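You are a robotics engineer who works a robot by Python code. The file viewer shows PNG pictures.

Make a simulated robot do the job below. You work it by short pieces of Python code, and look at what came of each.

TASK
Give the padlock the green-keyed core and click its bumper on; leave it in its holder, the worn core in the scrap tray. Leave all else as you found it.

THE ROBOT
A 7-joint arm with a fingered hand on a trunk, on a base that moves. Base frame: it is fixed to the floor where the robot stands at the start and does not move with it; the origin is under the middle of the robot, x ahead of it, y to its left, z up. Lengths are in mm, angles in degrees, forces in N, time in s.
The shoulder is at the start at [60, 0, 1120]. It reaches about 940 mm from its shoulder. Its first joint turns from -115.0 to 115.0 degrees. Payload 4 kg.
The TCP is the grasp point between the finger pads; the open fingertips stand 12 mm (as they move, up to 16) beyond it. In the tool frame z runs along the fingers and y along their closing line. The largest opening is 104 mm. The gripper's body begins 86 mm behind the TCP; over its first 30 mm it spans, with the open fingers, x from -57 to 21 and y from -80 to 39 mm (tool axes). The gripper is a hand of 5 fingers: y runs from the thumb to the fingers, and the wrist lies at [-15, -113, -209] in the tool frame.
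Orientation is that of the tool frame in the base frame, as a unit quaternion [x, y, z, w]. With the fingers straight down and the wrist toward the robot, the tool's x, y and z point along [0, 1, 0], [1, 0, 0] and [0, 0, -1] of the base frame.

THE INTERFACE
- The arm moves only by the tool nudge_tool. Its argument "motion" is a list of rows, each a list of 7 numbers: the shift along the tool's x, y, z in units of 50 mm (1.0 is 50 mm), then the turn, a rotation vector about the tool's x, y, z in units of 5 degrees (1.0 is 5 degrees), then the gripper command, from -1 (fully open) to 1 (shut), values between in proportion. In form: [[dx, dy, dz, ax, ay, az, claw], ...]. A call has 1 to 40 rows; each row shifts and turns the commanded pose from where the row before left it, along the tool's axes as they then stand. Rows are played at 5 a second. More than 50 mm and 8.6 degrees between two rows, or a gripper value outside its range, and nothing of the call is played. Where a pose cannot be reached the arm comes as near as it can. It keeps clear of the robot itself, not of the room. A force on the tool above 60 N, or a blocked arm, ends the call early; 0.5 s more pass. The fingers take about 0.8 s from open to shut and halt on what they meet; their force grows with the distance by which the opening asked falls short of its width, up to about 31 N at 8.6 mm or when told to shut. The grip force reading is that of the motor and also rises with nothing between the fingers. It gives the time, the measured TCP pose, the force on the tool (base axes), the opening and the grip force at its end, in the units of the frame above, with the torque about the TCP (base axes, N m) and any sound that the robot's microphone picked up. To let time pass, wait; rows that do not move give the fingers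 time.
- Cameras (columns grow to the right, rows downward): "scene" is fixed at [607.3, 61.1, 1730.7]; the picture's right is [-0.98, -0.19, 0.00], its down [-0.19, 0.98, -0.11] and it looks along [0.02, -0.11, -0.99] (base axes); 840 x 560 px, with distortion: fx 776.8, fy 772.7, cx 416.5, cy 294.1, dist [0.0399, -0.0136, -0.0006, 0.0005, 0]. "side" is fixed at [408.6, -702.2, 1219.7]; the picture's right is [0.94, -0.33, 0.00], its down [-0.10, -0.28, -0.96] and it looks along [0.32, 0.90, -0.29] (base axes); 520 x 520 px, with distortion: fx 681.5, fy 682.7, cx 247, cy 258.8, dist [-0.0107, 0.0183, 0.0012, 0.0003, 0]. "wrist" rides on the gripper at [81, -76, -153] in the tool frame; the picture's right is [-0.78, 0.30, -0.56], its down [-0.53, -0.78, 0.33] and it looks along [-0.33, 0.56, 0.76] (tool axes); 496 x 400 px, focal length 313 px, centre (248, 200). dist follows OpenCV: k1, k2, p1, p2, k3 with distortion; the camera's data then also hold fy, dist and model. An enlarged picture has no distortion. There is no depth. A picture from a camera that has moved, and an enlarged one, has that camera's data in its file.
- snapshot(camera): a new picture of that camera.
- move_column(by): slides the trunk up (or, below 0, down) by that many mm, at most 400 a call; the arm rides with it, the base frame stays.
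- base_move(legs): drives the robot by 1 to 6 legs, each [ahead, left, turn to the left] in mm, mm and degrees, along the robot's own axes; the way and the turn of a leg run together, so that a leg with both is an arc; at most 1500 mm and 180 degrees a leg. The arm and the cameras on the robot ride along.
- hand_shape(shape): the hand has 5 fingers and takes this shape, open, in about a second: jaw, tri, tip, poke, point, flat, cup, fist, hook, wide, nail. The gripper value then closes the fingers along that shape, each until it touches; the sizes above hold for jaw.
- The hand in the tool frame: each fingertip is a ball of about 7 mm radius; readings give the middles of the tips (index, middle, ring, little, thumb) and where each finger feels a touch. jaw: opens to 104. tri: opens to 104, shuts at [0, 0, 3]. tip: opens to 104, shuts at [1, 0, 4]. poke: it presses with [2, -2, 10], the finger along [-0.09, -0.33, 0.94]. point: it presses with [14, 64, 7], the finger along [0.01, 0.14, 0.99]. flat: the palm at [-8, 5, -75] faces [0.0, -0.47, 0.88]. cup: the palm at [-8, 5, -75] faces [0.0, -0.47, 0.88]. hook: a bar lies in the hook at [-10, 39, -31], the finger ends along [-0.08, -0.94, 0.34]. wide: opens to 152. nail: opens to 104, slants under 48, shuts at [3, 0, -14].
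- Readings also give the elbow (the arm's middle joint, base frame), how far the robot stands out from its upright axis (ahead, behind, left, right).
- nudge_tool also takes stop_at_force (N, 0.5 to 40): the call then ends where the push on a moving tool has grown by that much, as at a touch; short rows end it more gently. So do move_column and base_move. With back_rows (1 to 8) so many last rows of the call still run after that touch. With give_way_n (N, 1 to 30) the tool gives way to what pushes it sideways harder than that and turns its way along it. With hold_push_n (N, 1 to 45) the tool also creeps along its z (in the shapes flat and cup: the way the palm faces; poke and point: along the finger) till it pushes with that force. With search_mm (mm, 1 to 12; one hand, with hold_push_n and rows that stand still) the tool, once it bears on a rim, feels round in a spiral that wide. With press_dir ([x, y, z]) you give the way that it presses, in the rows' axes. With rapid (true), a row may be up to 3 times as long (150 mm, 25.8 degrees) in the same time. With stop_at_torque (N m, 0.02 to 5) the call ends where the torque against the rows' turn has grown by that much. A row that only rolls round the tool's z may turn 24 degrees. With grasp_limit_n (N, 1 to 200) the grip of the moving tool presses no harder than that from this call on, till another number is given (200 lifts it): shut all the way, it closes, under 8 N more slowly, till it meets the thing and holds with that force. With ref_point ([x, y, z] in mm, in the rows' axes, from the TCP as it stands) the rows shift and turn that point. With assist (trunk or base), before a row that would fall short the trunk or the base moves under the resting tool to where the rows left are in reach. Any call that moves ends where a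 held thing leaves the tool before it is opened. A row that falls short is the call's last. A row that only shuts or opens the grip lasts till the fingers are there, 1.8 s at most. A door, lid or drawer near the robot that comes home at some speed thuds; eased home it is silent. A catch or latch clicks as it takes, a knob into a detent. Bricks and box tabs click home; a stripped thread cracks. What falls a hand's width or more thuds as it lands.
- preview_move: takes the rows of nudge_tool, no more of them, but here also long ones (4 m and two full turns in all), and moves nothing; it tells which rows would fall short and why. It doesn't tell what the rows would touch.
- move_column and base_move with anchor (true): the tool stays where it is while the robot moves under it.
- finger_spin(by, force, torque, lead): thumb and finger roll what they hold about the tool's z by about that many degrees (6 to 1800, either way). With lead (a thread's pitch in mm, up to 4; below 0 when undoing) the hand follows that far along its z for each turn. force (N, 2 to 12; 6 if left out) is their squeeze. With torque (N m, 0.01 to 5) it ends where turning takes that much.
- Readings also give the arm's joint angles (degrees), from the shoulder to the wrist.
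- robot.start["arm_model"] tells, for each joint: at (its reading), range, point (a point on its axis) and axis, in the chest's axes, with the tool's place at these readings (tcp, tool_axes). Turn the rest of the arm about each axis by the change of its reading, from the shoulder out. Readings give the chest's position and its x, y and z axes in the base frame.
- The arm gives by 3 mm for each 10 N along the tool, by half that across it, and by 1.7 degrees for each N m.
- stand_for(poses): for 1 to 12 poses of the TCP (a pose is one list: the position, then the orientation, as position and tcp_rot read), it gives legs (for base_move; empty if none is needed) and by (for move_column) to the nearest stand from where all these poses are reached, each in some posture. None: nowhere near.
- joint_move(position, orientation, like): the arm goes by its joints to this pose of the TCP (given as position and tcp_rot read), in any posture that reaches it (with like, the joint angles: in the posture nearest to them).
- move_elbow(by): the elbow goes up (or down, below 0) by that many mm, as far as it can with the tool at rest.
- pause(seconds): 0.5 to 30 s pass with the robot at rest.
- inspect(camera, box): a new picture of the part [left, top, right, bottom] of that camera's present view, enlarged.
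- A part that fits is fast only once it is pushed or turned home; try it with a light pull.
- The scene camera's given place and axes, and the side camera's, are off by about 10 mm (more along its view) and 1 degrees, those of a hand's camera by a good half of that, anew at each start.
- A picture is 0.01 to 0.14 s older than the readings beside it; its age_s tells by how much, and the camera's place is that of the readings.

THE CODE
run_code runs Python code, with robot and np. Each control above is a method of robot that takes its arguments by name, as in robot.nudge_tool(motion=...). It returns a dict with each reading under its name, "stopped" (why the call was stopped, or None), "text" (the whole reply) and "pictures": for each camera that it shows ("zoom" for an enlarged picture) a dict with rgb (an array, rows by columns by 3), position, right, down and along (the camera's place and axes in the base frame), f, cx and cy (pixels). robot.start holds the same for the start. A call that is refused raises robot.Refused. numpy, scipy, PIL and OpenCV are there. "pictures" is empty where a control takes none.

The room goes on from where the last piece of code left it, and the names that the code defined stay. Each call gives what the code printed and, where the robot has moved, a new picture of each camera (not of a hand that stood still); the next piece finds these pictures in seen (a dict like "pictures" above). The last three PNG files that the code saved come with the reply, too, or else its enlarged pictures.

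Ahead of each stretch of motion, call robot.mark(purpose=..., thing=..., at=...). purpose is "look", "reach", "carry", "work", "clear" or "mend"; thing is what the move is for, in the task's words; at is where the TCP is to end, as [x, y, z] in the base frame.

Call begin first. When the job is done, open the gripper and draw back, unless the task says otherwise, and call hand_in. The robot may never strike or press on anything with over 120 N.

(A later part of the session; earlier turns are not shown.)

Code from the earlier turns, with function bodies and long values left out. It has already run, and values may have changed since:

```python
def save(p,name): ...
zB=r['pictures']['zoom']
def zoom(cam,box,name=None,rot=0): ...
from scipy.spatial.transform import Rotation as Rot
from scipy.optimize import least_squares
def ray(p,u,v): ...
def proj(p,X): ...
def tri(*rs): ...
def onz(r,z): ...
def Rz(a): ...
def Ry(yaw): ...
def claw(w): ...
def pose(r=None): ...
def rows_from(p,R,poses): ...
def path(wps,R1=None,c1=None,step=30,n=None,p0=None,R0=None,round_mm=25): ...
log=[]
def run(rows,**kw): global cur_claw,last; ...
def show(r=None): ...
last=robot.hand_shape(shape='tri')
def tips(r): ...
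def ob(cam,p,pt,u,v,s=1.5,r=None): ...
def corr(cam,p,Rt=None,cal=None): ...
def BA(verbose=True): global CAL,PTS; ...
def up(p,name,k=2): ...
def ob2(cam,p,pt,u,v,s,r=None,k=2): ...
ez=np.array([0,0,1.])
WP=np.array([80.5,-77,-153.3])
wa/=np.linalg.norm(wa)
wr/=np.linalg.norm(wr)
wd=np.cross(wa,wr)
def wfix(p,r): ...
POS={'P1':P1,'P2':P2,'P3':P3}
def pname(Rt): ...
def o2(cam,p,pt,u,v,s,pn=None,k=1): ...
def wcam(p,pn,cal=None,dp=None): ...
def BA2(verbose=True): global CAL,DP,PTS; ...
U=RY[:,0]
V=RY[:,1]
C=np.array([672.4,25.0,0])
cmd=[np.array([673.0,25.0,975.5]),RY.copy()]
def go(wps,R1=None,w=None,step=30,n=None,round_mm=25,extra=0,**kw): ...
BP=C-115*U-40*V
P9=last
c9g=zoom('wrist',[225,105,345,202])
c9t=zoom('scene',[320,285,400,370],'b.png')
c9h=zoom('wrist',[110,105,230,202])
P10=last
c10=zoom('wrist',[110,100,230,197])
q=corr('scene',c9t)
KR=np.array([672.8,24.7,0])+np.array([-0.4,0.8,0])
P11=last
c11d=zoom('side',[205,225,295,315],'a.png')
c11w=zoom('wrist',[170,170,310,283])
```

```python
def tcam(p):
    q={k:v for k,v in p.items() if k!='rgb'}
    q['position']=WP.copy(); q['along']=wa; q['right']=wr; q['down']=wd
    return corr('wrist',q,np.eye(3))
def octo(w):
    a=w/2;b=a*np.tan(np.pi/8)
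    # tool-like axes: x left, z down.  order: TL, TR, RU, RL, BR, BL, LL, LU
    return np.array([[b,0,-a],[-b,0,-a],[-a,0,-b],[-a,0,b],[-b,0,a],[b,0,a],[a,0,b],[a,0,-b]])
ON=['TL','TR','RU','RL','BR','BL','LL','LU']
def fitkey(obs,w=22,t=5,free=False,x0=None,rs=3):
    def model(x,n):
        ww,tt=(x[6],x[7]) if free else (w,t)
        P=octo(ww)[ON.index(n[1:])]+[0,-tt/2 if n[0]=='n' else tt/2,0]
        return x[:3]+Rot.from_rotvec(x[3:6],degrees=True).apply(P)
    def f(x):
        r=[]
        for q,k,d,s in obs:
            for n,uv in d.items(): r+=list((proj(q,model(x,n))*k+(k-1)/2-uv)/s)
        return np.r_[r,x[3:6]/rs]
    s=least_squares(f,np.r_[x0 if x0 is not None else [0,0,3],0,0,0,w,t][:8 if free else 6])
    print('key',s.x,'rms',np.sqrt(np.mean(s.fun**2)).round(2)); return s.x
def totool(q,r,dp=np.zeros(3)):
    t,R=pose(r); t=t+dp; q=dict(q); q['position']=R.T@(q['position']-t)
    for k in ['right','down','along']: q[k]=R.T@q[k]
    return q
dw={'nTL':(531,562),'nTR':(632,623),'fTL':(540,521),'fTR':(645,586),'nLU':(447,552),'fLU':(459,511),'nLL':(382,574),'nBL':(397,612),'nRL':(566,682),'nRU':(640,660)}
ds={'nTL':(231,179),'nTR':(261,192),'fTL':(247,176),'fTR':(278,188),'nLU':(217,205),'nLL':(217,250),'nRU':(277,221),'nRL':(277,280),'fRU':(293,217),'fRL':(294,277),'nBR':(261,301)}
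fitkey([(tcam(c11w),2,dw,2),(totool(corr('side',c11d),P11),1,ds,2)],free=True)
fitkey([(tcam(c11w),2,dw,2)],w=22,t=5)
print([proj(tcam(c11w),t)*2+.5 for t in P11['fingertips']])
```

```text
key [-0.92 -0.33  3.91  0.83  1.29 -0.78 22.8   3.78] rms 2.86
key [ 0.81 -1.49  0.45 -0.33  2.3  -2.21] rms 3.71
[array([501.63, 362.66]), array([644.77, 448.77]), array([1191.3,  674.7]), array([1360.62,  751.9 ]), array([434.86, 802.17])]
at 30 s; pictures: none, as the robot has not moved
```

```python
KS=np.array([11,12,4.6,4.6,4.2])
def octo2(k):
    a,h,b,c=k[:4]
    return np.array([[b,0,-h],[-b,0,-h],[-a,0,-c],[-a,0,c],[-b,0,h],[b,0,h],[a,0,c],[a,0,-c]])
def fitkey(obs,free=False,x0=None,rs=3,verbose=False):
    def model(x,n):
        k=x[6:] if free else KS
        P=octo2(k)[ON.index(n[1:])]+[0,-k[4]/2 if n[0]=='n' else k[4]/2,0]
        return x[:3]+Rot.from_rotvec(x[3:6],degrees=True).apply(P)
    def f(x):
        r=[]
        for q,k,d,s in obs:
            for n,uv in d.items(): r+=list((proj(q,model(x,n))*k+(k-1)/2-uv)/s)
        return np.r_[r,x[3:6]/rs]
    s=least_squares(f,np.r_[x0 if x0 is not None else [0,0,3],0,0,0,KS][:11 if free else 6])
    print('key',s.x,'rms',np.sqrt(np.mean(s.fun**2)).round(2))
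    if verbose: print(s.fun[:-3].reshape(-1,2).T)
    return s.x
x=fitkey([(tcam(c11w),2,dw,2),(totool(corr('side',c11d),P11),1,ds,2)],free=True,verbose=True)
KS=x[6:]
fitkey([(tcam(c11w),2,dw,2)])
run([[0,0,0,0,0,0,claw(12)],[0,0,0,0,0,0,1],[0,0,0,0,0,0,1],[0,0,0,0,0,0,1]],grasp_limit_n=14); print(last['text'])
P12=last; POS['P12']=P12
c12d=zoom('side',[205,225,295,315],'a.png'); c12w=zoom('wrist',[170,170,310,283]); up(c12w,'b.png')
```

```text
key [-1.06 -0.28  4.05  0.05 -0.47 -0.39 10.69 11.61  5.68  5.82  3.8 ] rms 1.22
[[-1.45 -0.79  0.67 -1.35 -0.07  0.89 -0.2  -1.15 -0.37 -1.79  0.48  1.96
  -0.03  0.98  0.56  1.02  1.51  1.85  1.03  0.84  2.69]
 [ 0.    0.42  1.47 -0.08 -1.68  0.14  1.1   1.12  0.86  0.97 -1.1  -1.25
  -1.28 -0.97 -3.39  0.96  0.8  -1.34  1.04 -1.67 -1.38]]
key [-0.43 -0.78  2.63 -0.63 -0.55 -1.1 ] rms 0.67
clock: 31.8
position: [673.1, 24.7, 974.5]
tcp_rot: [0.599, 0.801, 0.001, 0.0]
force: [-0.3, 0.2, 0.1]
mean force: [-0.09, -0.11, 0.12]
moment: [0.01, -0.02, -0.01]
width: 6.4
grasp_force: 13.9
shape: tri
fingertips: [[8.6, 8.3, 2.9], [-7.7, 6.3, 2.8], [-25.4, -6.8, -60.7], [-36.4, -7.6, -65.6], [2.3, -6.9, 0.7]]
touch: [[8.1, 3.0, 3.3], [-8.7, 3.2, 3.4], -, -, [-0.2, -1.2, 1.3]]
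joint angles: [22.0, 42.9, 28.8, 86.5, -17.3, 19.4, -8.0]
elbow: [279.3, -88.7, 1377.0]
joints allow a turn about the tool's z of: [150.0, -110.0]
trunk travel left (down, up): [-700.0, 290.0]
robot x, y, heading: [-1.7, 0.7, 0.1]
stands out: [724.0, 276.0, 276.0, 276.0]
chest position: [1.9, 0.5, 1120.7]
chest axes: [[1.0, 0.0, -0.0019], [0.0, 1.0, -0.0003], [0.0019, 0.0003, 1.0]]
at 32 s; pictures: scene, wrist, side, a.png, b.png
```

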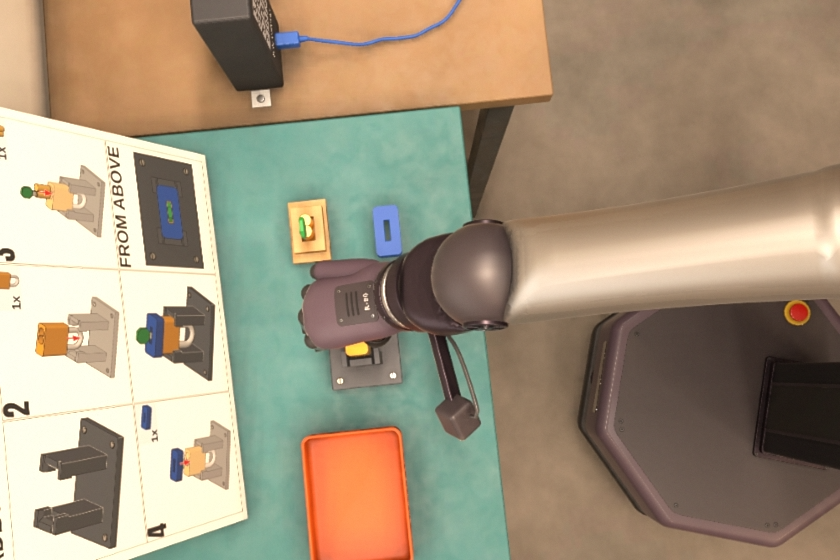

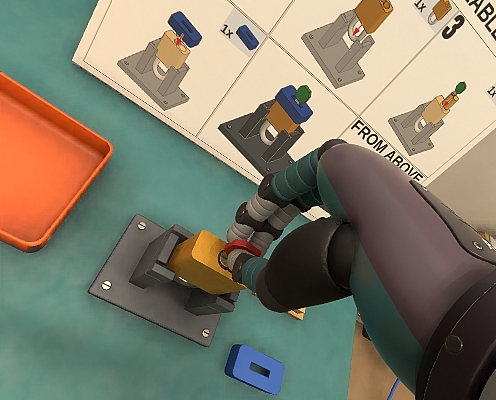

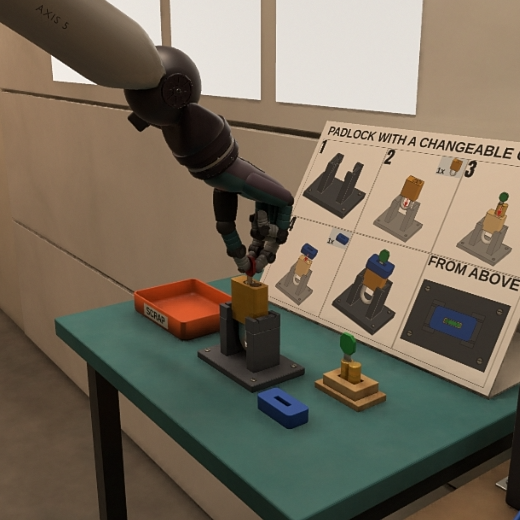

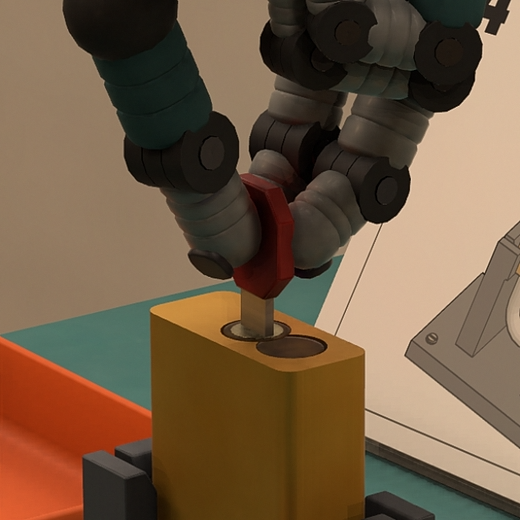

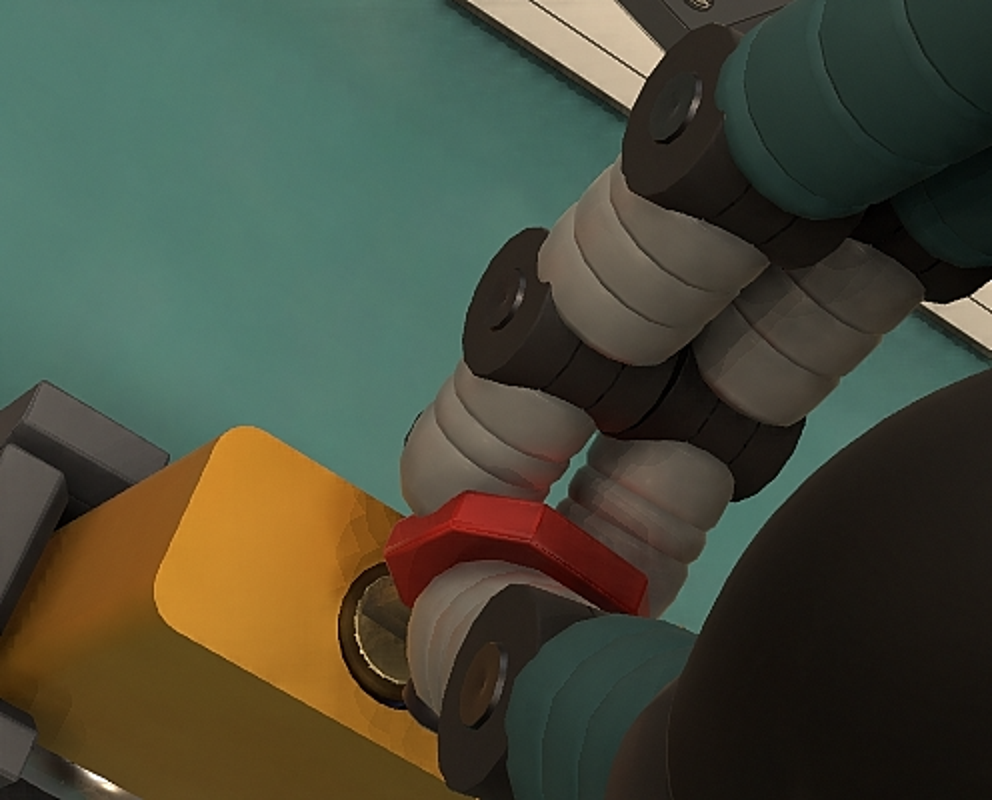

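```python
robot.mark(purpose='work',thing='worn core',at=[672.8,24.7,1017])
go([KR+ez*1017],n=8,stop_at_force=5)
P13=last; POS['P13']=P13
c13d=zoom('side',[205,200,295,290],'a.png'); c13w=zoom('wrist',[160,195,300,308]); up(c13w,'b.png')
```

```text
pos [ 672.7   24.9 1016.7] yaw 16.42 zaxis [  0.23   0.11 -57.3 ] F [0.2, -0.8, -0.3] M [0.0, -0.01, 0.01] w 6.3 g 13.9 stopped None
   fingertips: [[7.7, 8.5, 3.1], [-7.7, 6.3, 2.8], [-25.2, -5.2, -64.7], [-37.2, -5.9, -69.8], [0.7, -7.2, 1.6]]
   touch: [[8.9, 4.3, 2.7], [-8.4, 1.3, 2.9], -, -, [0.2, -1.3, 1.3]]
at 34 s; pictures: scene, wrist, side, a.png, b.png
```

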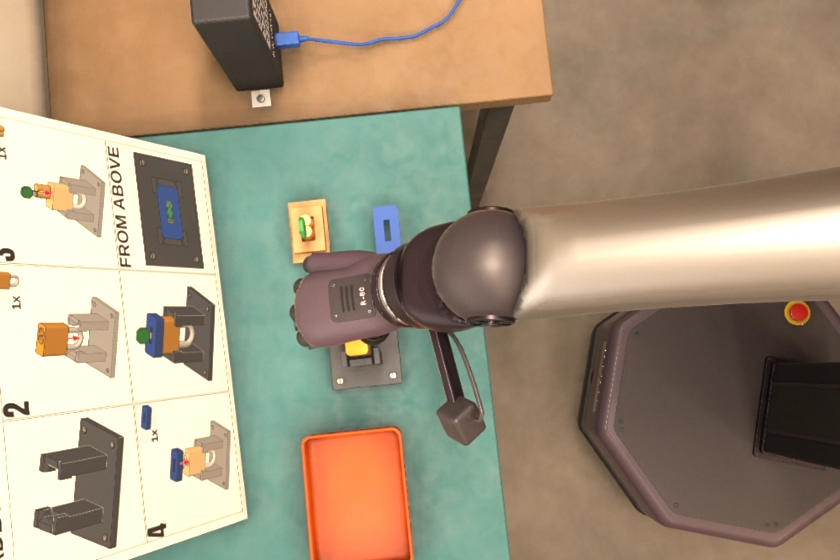

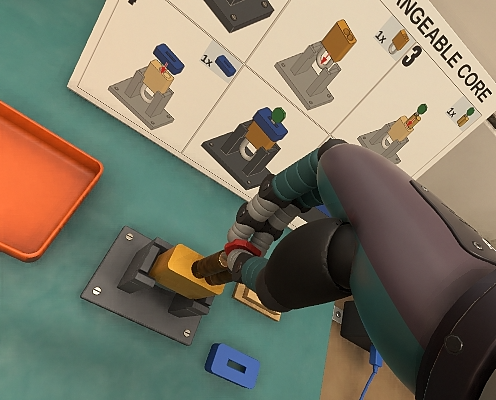

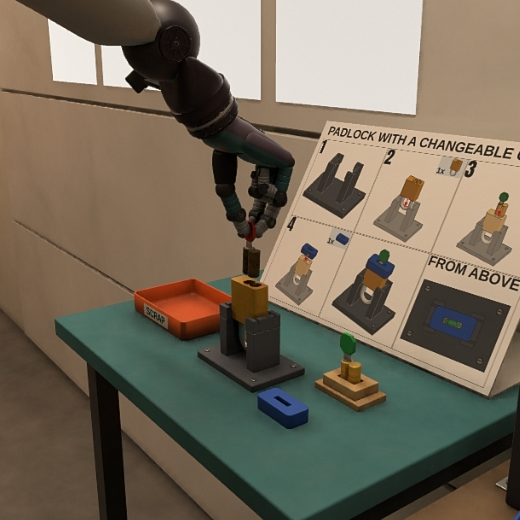

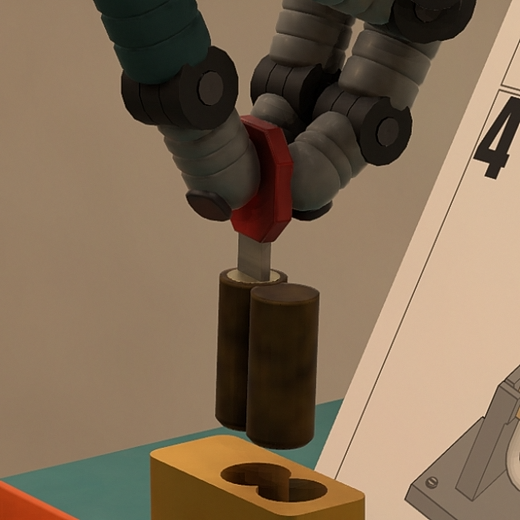

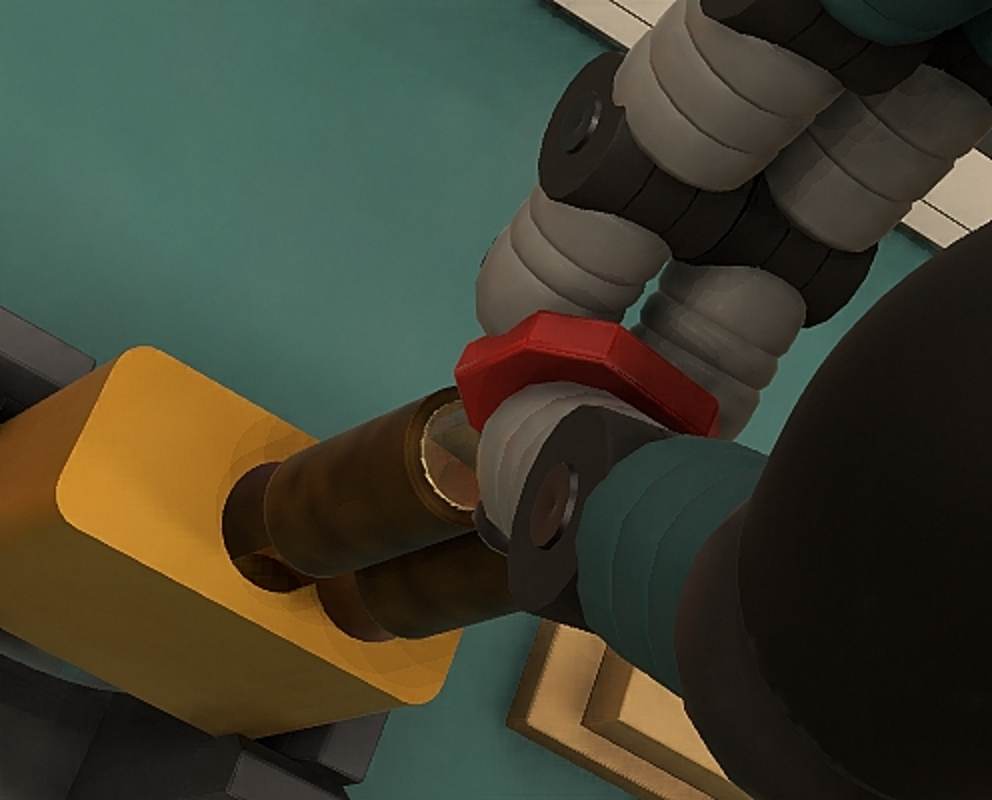

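```python
sc=corr('scene',robot.start['pictures']['scene']); sd=corr('side',robot.start['pictures']['side'])
print(tri(ray(sc,401,429),ray(sd,181,321)))
for uv in [(401,429),(302,436),(412,558),(310,558),(358,500)]:
    X=onz(ray(sc,*uv),868); print(X,(X-C)@U,(X-C)@V)
TP=onz(ray(sc,358,495),845); TP[2]=0; print(TP,(TP-C)@U,(TP-C)@V)
```

```text
(array([610.1 , 119.47, 872.37]), [0.3, 0.3])
[609.85 119.86 868.  ] 108.60268344305787 -33.41130217394797
[715.22 146.96 868.  ] 105.04090241851378 75.33196179931046
[572.95 252.91 868.  ] 246.66347783666436 -31.489904620498596
[680.96 272.74 868.  ] 235.38059329076415 77.7474277960327
[641.77 203.44 868.  ] 179.8609916553288 20.685127239392408
[643.84 201.99   0.  ] 177.89417106016683 22.266102871445003
at 34 s; pictures: none, as the robot has not moved
```

```python
TP=C+165*U+22*V
robot.mark(purpose='carry',thing='worn core to scrap tray',at=[*TP[:2],899])
go([C+40*U+5*V+ez*1024,TP+ez*1000,TP+ez*909],step=30,round_mm=50)
go([TP+ez*892],n=8,stop_at_force=2)
zoom('side',[130,240,250,360],'a.png'); up(zoom('wrist',[160,195,300,308]),'b.png')
```

```text
pos [ 657.   120.8 1012. ] yaw 16.26 zaxis [  0.14   0.18 -57.3 ] F [-0.1, -0.5, 0.5] M [0.04, -0.03, 0.01] w 0.0 g 10.7 stopped stopped in row 7: the held thing left the tool; the commanded pose is now the measured one
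   fingertips: [[8.8, 6.5, 4.3], [-8.3, 4.7, 4.8], [-25.4, -6.9, -55.6], [-35.5, -8.4, -62.2], [1.0, -5.0, 3.2]]
   heard: thud
   stopped in row 7: the held thing left the tool; the commanded pose is now the measured one
pos [647.3 188.1 891.7] yaw 16.42 zaxis [  0.07   0.09 -57.3 ] F [0.3, -0.3, 1.2] M [0.02, 0.0, 0.02] w 0.0 g 13.7 stopped None
   fingertips: [[7.9, 4.5, 4.1], [-10.3, 1.4, 2.7], [-24.8, -4.7, -65.2], [-37.2, -4.9, -69.9], [0.3, -2.2, 1.9]]
at 42 s; pictures: scene, wrist, side, a.png, b.png
```

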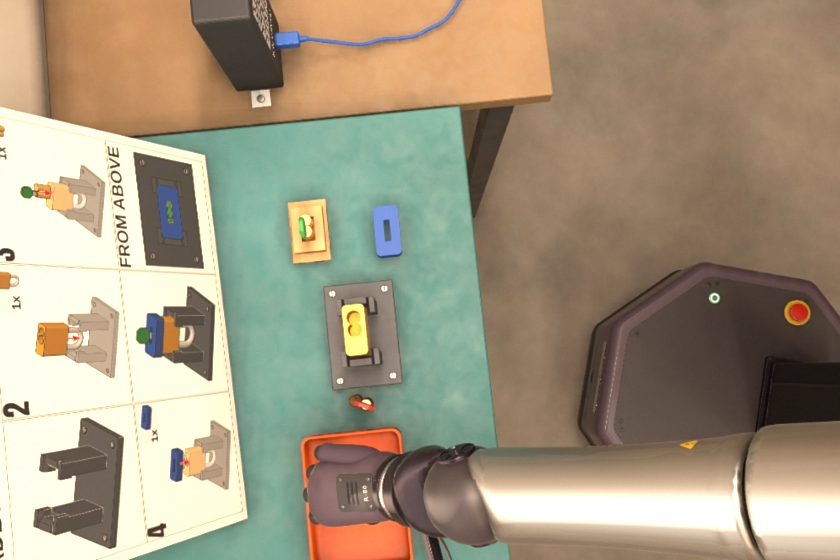

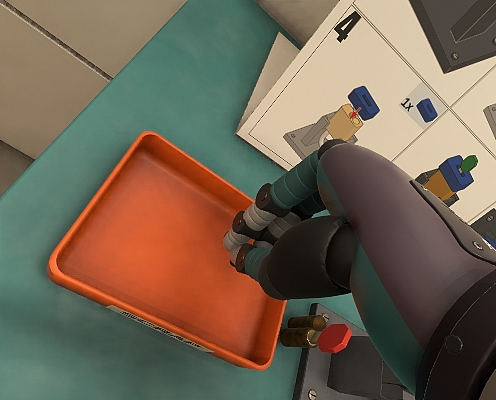

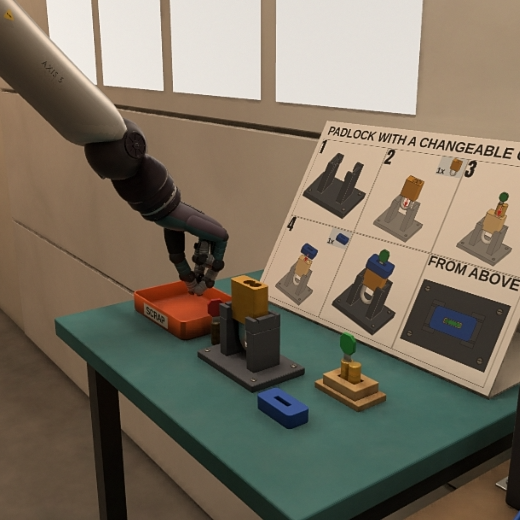

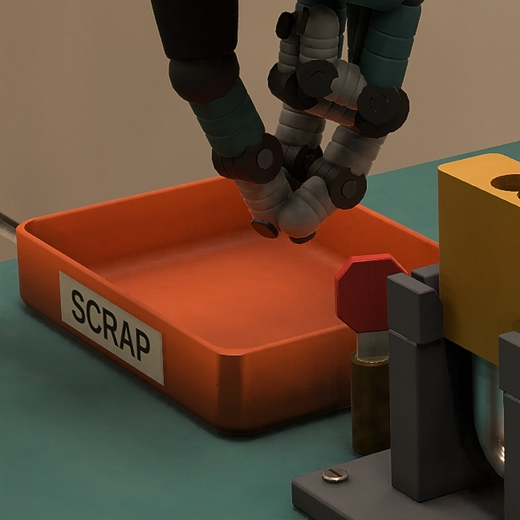

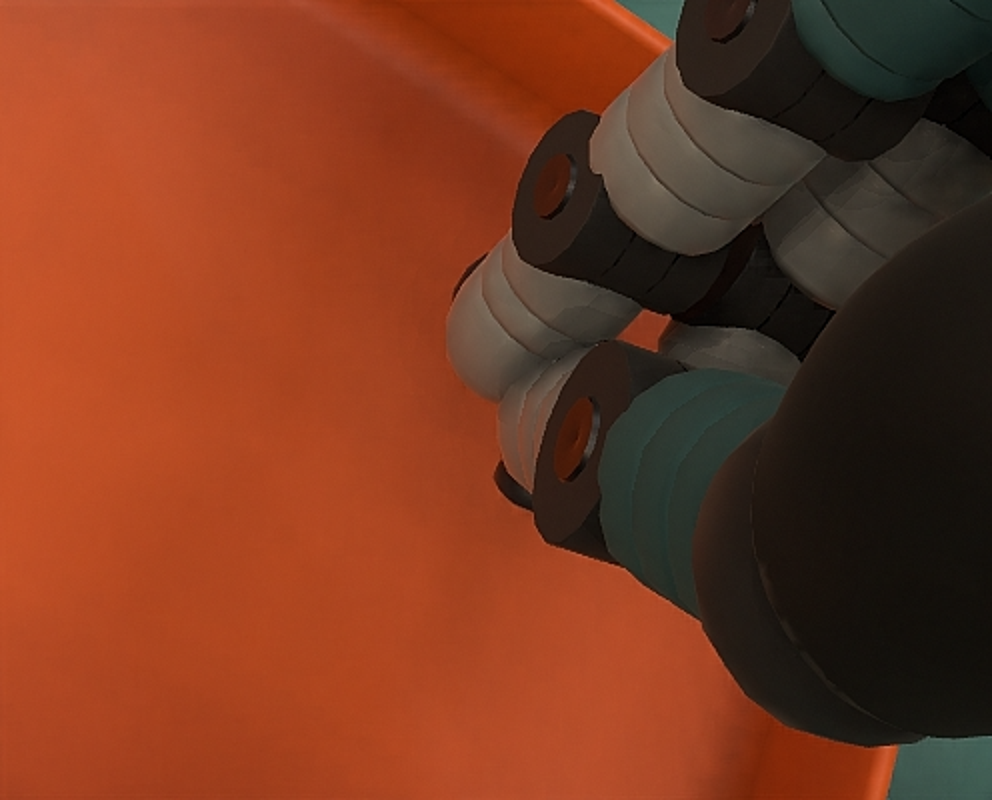

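```python
P14=last; POS['P14']=P14
c14s=zoom('scene',[325,365,405,440],'a.png'); c14w=zoom('wrist',[265,295,385,392]); up(c14w,'b.png'); c14d=zoom('side',[190,285,255,350],'c.png')
print(log[-2]['text'])
```

```text
clock: 35.9
position: [657.0, 120.8, 1012.0]
tcp_rot: [0.6, 0.8, 0.002, 0.0]
force: [-0.1, -0.5, 0.5]
moment: [0.04, -0.03, 0.01]
width: 0.0
grasp_force: 10.7
shape: tri
fingertips: [[8.8, 6.5, 4.3], [-8.3, 4.7, 4.8], [-25.4, -6.9, -55.6], [-35.5, -8.4, -62.2], [1.0, -5.0, 3.2]]
joint angles: [6.2, 36.2, 21.2, 87.6, -18.4, 21.7, 5.6]
elbow: [263.4, -21.1, 1405.3]
joints allow a turn about the tool's z of: [130.0, -110.0]
trunk travel left (down, up): [-700.0, 290.0]
robot x, y, heading: [-1.7, 0.7, 0.1]
stands out: [705.0, 276.0, 276.0, 276.0]
chest position: [2.8, -0.3, 1120.0]
chest axes: [[1.0, -0.0002, -0.0017], [0.0002, 1.0, 0.0002], [0.0017, -0.0002, 1.0]]
heard: thud
stopped in row 7: the held thing left the tool; the commanded pose is now the measured one
at 42 s; pictures: a.png, b.png, c.png
```

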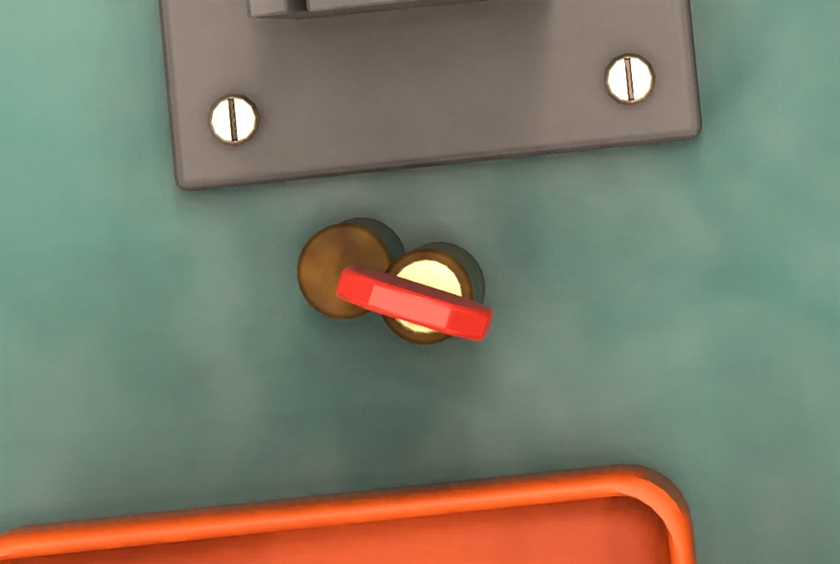

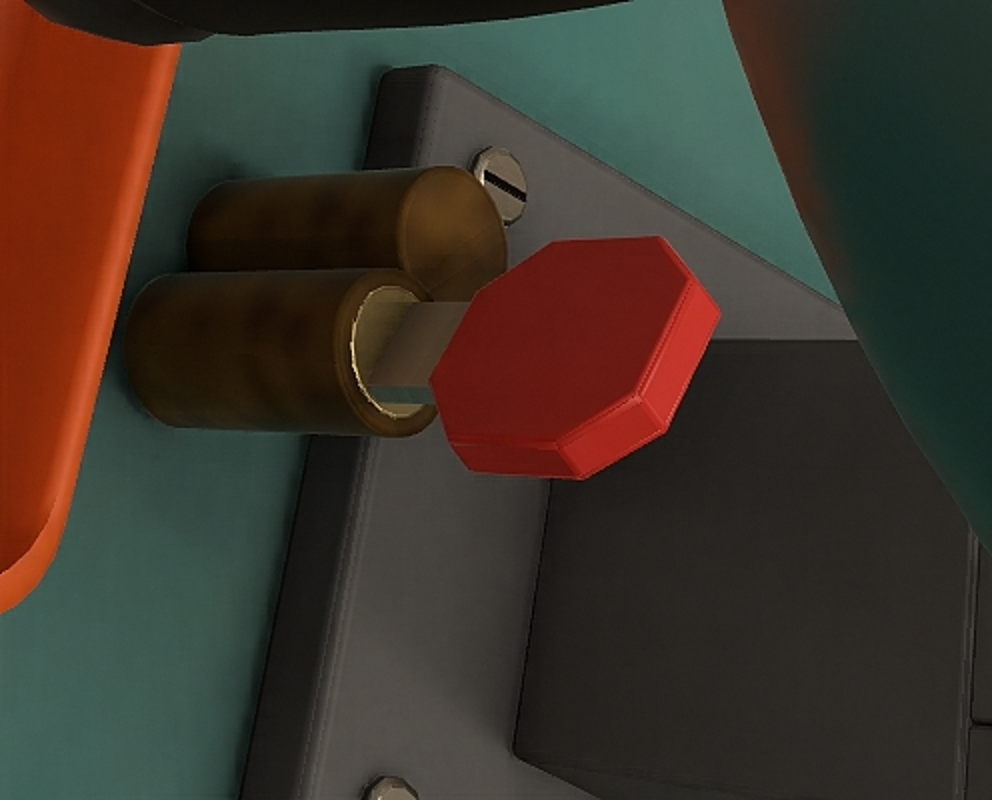

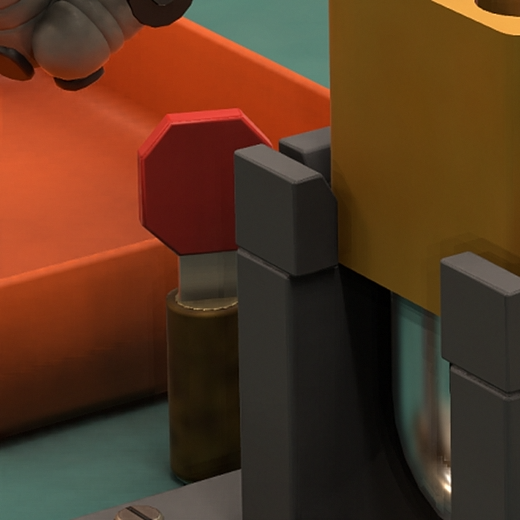

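```python
qs=corr('scene',c14s); qd=corr('side',c14d); qw=wcam(c14w,'P14')
h=lambda u,v:((u+.5)/2-.5,(v+.5)/2-.5)
KT,e=tri(ray(qs,412,304),ray(qd,202,115),ray(qw,*h(680,355))); print(KT,e,(KT-C)@U,(KT-C)@V)
a=onz(ray(qs,339,283),KT[2]-5); b=onz(ray(qs,490,325),KT[2]-5); d=a-b; print(d,np.degrees(np.arctan2(d[1],d[0])))
L1,e=tri(ray(qs,345,271),ray(qw,*h(451,233))); print('lobe',L1,e)
# holder posts / body
q=corr('scene',c9t)
for uv,z in [((305,544),921),((550,521),921),((400,463),951.5),((372,128),951.5)]:
    X=onz(ray(q,*uv),z); print(X,(X-C)@U,(X-C)@V)
```

```text
[652.42  99.98 904.05] [0.2, 0.2, 0.4] 77.57554192644186 1.867352706544107
[22.17 -1.91  0.  ] -4.915324094806219
lobe [665.3   98.95 871.23] [0.2, 0.2]
[680.94  64.07 921.  ] 35.10039513915497 19.157176141423662
[643.64  53.51 921.  ] 35.43797291338654 -19.59652690413771
[666.16  49.12 951.5 ] 24.90284016680171 0.7787240798329252
[680.03  -0.26 951.5 ] -26.38242023592314 0.23450087665735117
at 42 s; pictures: none, as the robot has not moved
```

```python
robot.mark(purpose='mend',thing='worn core (red key)',at=[652.4,100,896])
last=robot.hand_shape(shape='tip'); cur_claw=-1.0; print(last['text'])
cmd[0]=np.array([647.3,188.3,891.9])
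K2=np.array([652.4,100,0]); R2=Ry(80)
rows=path([cmd[0]*[1,1,0]+ez*975,K2+ez*985,K2+ez*925],R2,claw(18),p0=cmd[0],R0=cmd[1],round_mm=40)
print(len(rows),robot.preview_move(motion=rows)['text'])
```

```text
clock: 42.9
position: [647.1, 188.1, 891.4]
tcp_rot: [0.599, 0.801, 0.001, 0.0]
force: [0.0, -0.4, 0.1]
moment: [-0.02, -0.02, -0.03]
width: 97.2
grasp_force: 0.0
shape: tip
fingertips: [[2.3, 56.0, 3.5], [-8.7, -5.4, -44.1], [-24.9, -8.1, -57.6], [-35.6, -6.7, -65.6], [-0.4, -56.1, 2.7]]
joint angles: [-13.5, 47.8, 4.1, 88.7, -20.6, 6.6, 18.5]
elbow: [312.1, 59.9, 1353.7]
trunk travel left (down, up): [-700.0, 290.0]
robot x, y, heading: [-1.7, 0.7, 0.1]
stands out: [711.0, 276.0, 276.0, 276.0]
chest position: [1.1, 0.9, 1119.5]
chest axes: [[1.0, 0.0, -0.0019], [0.0, 1.0, -0.0012], [0.0019, 0.0012, 1.0]]
14 every row is in reach
fingertips at the last pose, as now bent (base frame): [[662.0, 157.0, 923.0], [661.0, 94.0, 970.0], [676.0, 90.0, 983.0], [688.0, 87.0, 991.0], [643.0, 45.0, 924.0]]
at 43 s; pictures: scene, wrist, side
```

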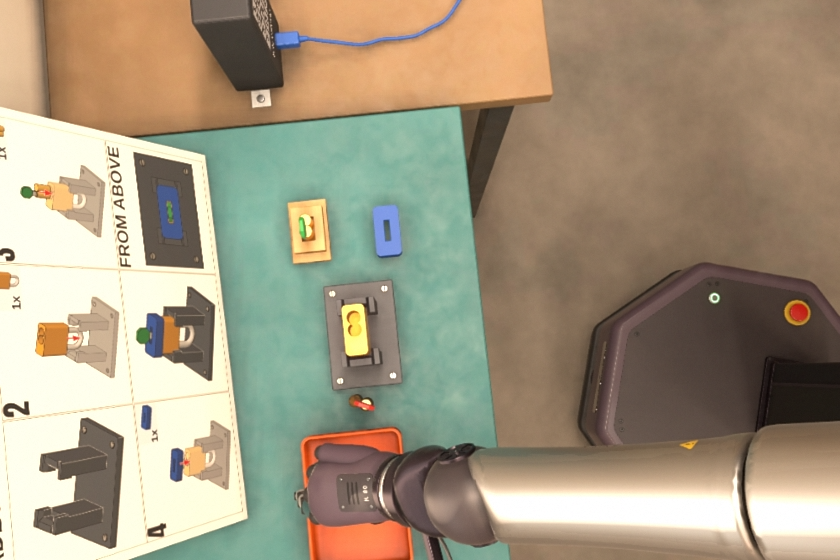

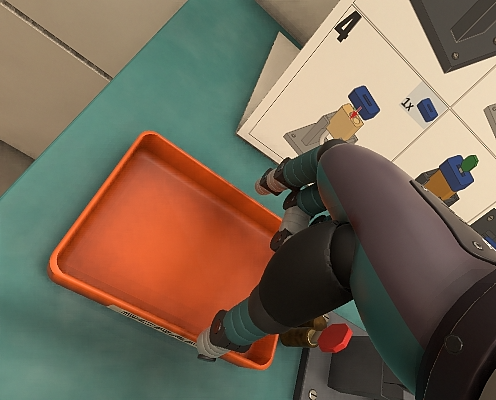

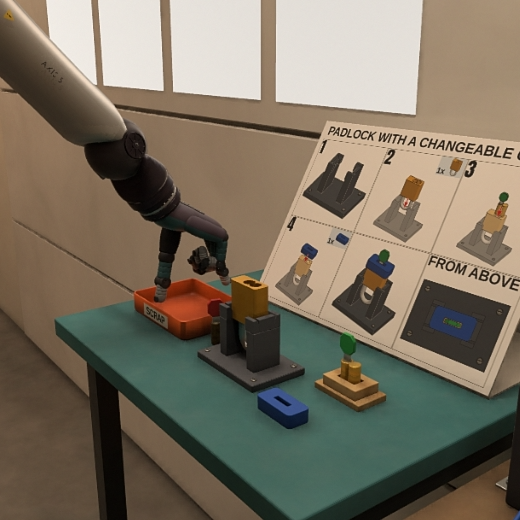

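```python
def go(wps,R1=None,w=None,step=30,n=None,round_mm=25,extra=0,cfrac=None,**kw):
    c0=cur_claw; c1=None if w is None else claw(w)
    rows=path(wps,R1 if R1 is not None else cmd[1],c1,step=step,n=n,p0=cmd[0],R0=cmd[1],round_mm=round_mm)
    if cfrac and c1 is not None:
        for i,r_ in enumerate(rows): r_[6]=float(c0+(c1-c0)*np.clip(((i+1)/len(rows)-cfrac[0])/(cfrac[1]-cfrac[0]),0,1))
    rows+=[[0,0,0,0,0,0,rows[-1][6]]]*extra
    r=run(rows,**kw)
    if r['stopped']:
        if 'line' in r['stopped']: cmd[0]=np.array([*wps[-1][:2],pose()[0][2]])
        else: cmd[0],cmd[1]=pose()
    else:
        cmd[0]=np.array(wps[-1],float)
        if R1 is not None: cmd[1]=R1
    show()
    for l in r['text'].split('\n'):
        if l.startswith(('heard','mean force','touch','fingertips')) or ':' not in l: print('  ',l)
    return r
go([cmd[0]*[1,1,0]+ez*945,K2+ez*950,K2+ez*922],R2,w=20,round_mm=30,cfrac=(0,0.5))
P15=last; POS['P15']=P15
c15w=zoom('wrist',[160,195,300,308]); up(c15w,'a.png'); c15d=zoom('side',[180,250,270,340],'b.png')
```

```text
pos [653.3 100.  922.3] yaw 80.02 zaxis [  0.13   0.22 -57.3 ] F [-0.6, 0.6, 0.4] M [0.01, 0.01, -0.03] w 18.3 g 0.1 stopped None
   fingertips: [[0.2, 16.0, 3.7], [-9.7, -4.4, -47.3], [-25.2, -7.1, -56.0], [-35.9, -8.2, -61.6], [-0.1, -18.4, 2.8]]
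at 46 s; pictures: scene, wrist, side, a.png, b.png
```

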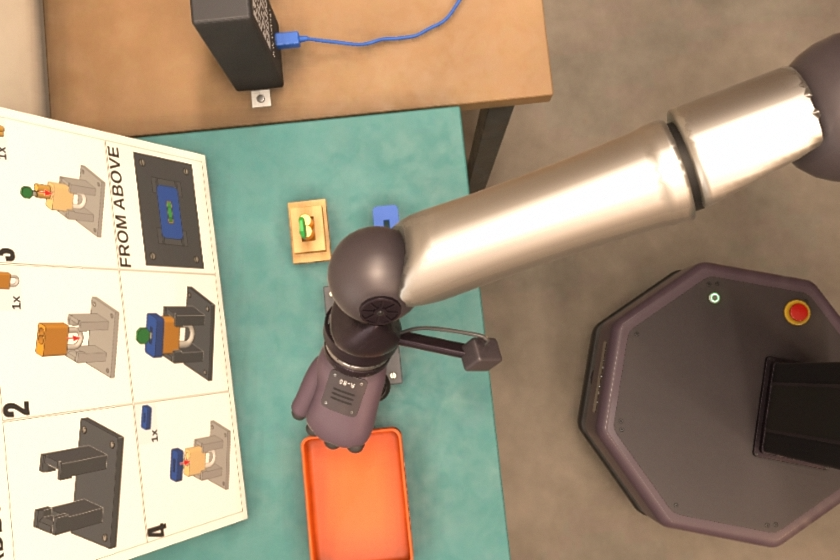

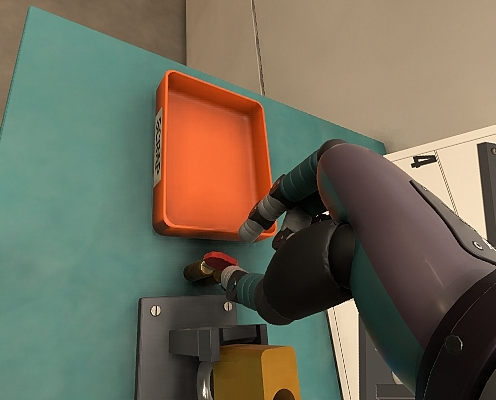

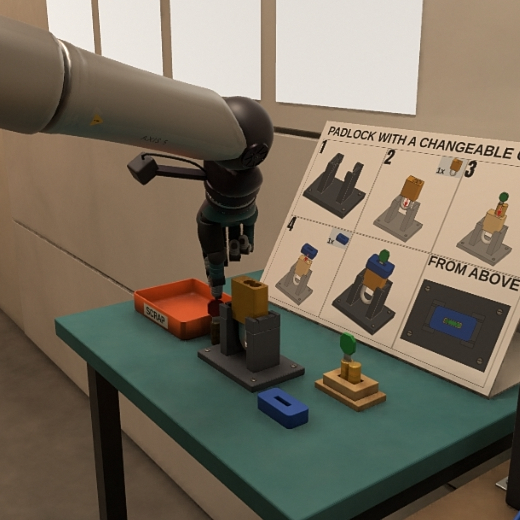

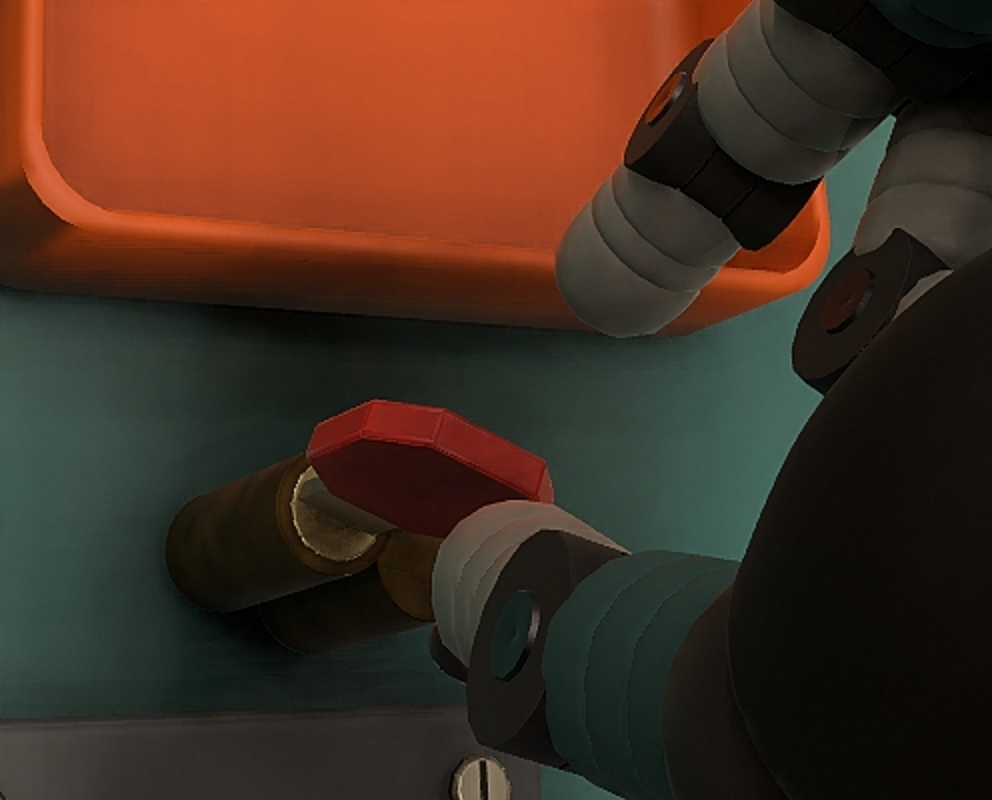

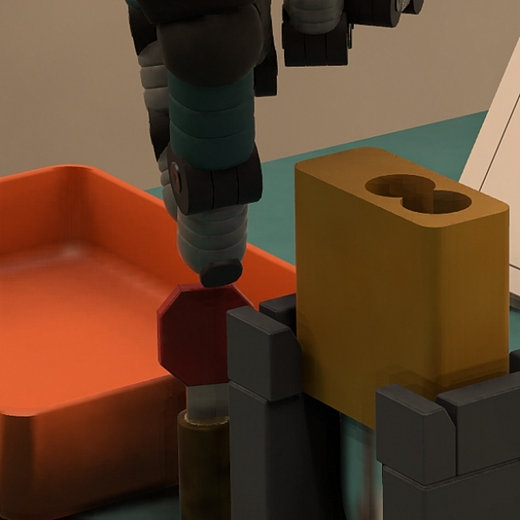

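```python
o,d=ray(tcam(c15w),*h(490,447)); print(o+d*(18-o[2])/d[2])
print(tri(ray(tcam(c15w),*h(490,447)),ray(totool(corr('side',c15d),P15),206,286)))
go([K2+ez*895.5],n=4,stop_at_force=4)
if not last['stopped']:
    run([[0,0,0,0,0,0,claw(8)],[0,0,0,0,0,0,1],[0,0,0,0,0,0,1],[0,0,0,0,0,0,1]],grasp_limit_n=14); print(last['text'])
c16w=zoom('wrist',[160,195,300,308]); up(c16w,'a.png'); c16d=zoom('side',[180,260,270,350],'b.png')
```

```text
[ 0.78 -0.78 18.  ]
(array([ 0.43, -0.59, 18.31]), [0.2, 0.2])
pos [653.6 101.7 896. ] yaw 80.02 zaxis [  0.13   0.22 -57.3 ] F [-0.4, 0.8, 0.0] M [0.0, 0.0, 0.01] w 18.3 g 0.1 stopped None
   fingertips: [[0.2, 16.0, 3.7], [-9.7, -4.4, -47.3], [-25.2, -7.1, -56.0], [-35.9, -8.2, -61.6], [-0.1, -18.4, 2.8]]
clock: 50.2
position: [653.6, 101.6, 895.7]
tcp_rot: [0.087, 0.996, 0.002, 0.001]
force: [-1.3, 0.7, 0.4]
mean force: [0.09, 0.16, 0.08]
moment: [0.0, 0.0, -0.02]
width: 1.2
grasp_force: 14.2
shape: tip
fingertips: [[2.5, 4.0, 4.1], [-9.0, -3.3, -56.7], [-25.5, -6.4, -64.1], [-36.2, -6.8, -69.7], [-1.0, -9.2, 2.0]]
touch: [[1.0, -0.1, 2.9], -, -, -, [1.5, -4.2, 2.9]]
joint angles: [30.8, 75.4, 63.7, 66.4, -29.0, 53.5, -68.6]
elbow: [350.7, -174.7, 1208.6]
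joints allow a turn about the tool's z of: [220.0, -60.0]
trunk travel left (down, up): [-700.0, 290.0]
robot x, y, heading: [-1.7, 0.7, 0.1]
stands out: [718.0, 276.0, 276.0, 276.0]
chest position: [3.6, 1.2, 1120.1]
chest axes: [[1.0, 0.0, -0.0022], [0.0, 1.0, -0.0002], [0.0022, 0.0002, 1.0]]
at 50 s; pictures: scene, wrist, side, a.png, b.png
```

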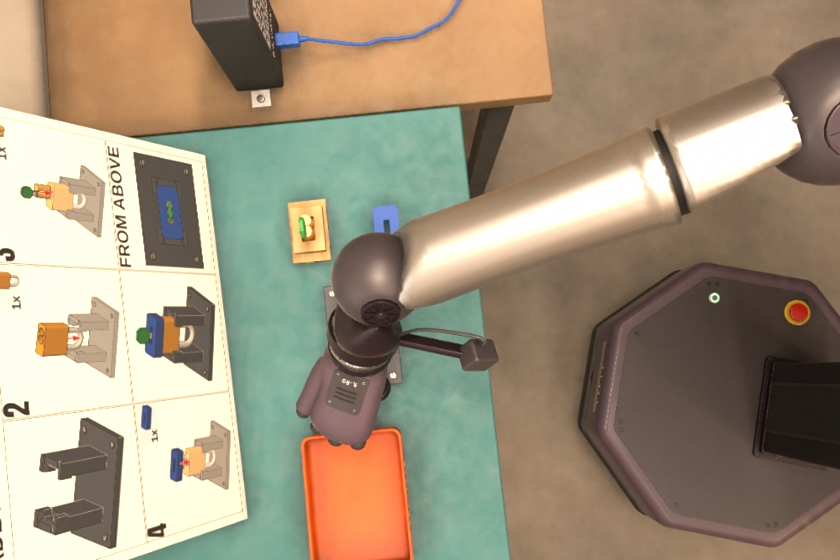

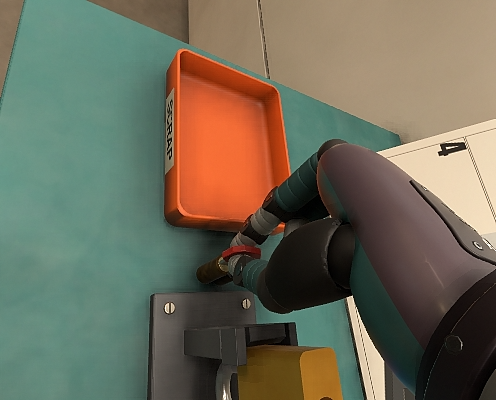

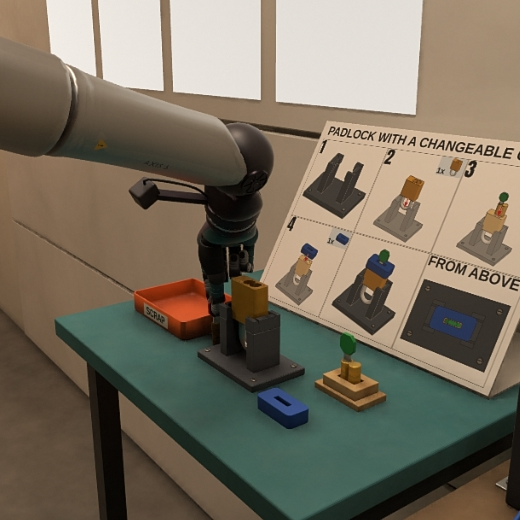

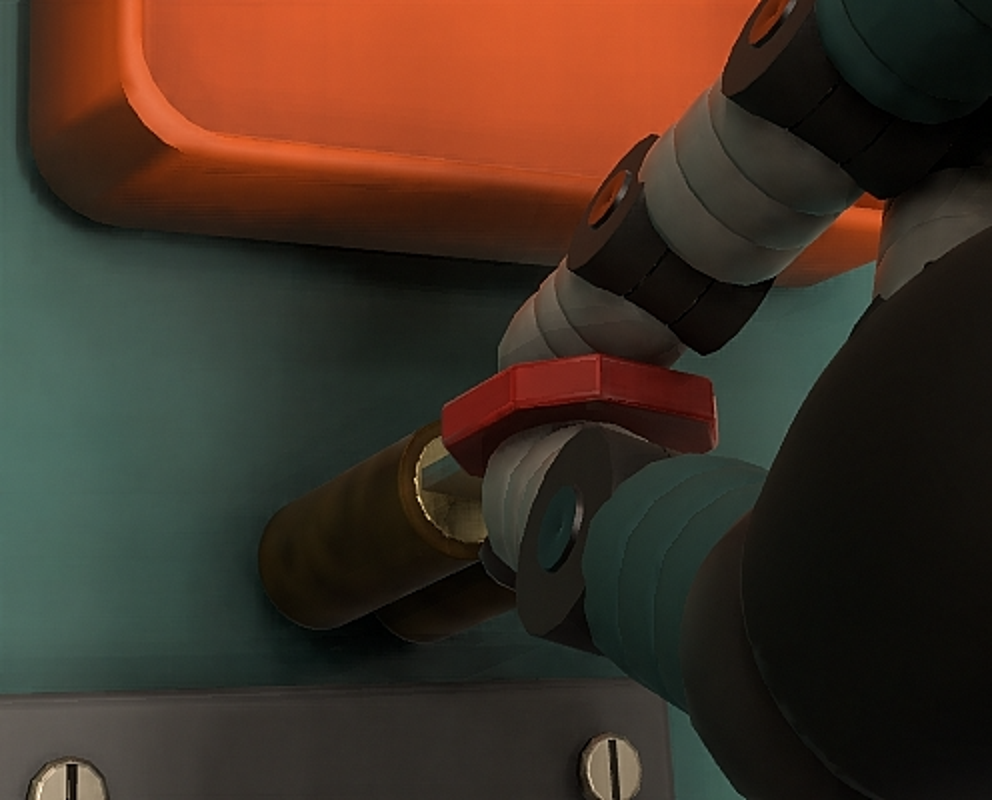

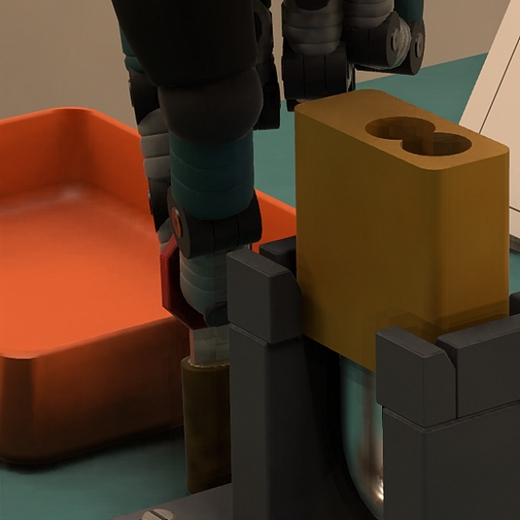

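```python
TP=C+148*U+15*V
robot.mark(purpose='mend',thing='worn core to scrap tray',at=[*TP[:2],899])
go([K2+ez*944,TP+ez*944,TP+ez*906],step=16,round_mm=14,grasp_limit_n=8)
c17w=zoom('wrist',[160,195,300,308]); up(c17w,'a.png'); c17d=zoom('side',[150,250,240,340],'b.png')
```

```text
pos [645.  170.8 905.7] yaw 80.13 zaxis [  0.13   0.22 -57.3 ] F [0.5, 0.1, -0.8] M [0.01, -0.02, 0.02] w 2.0 g 7.4 stopped None
   fingertips: [[2.8, 6.1, 4.9], [-8.9, -2.1, -59.2], [-25.5, -3.8, -65.9], [-37.2, -6.0, -70.1], [1.6, -8.8, 2.0]]
   touch: [[2.9, 1.1, 4.8], -, -, -, [0.8, -2.7, 3.2]]
at 53 s; pictures: scene, wrist, side, a.png, b.png
```

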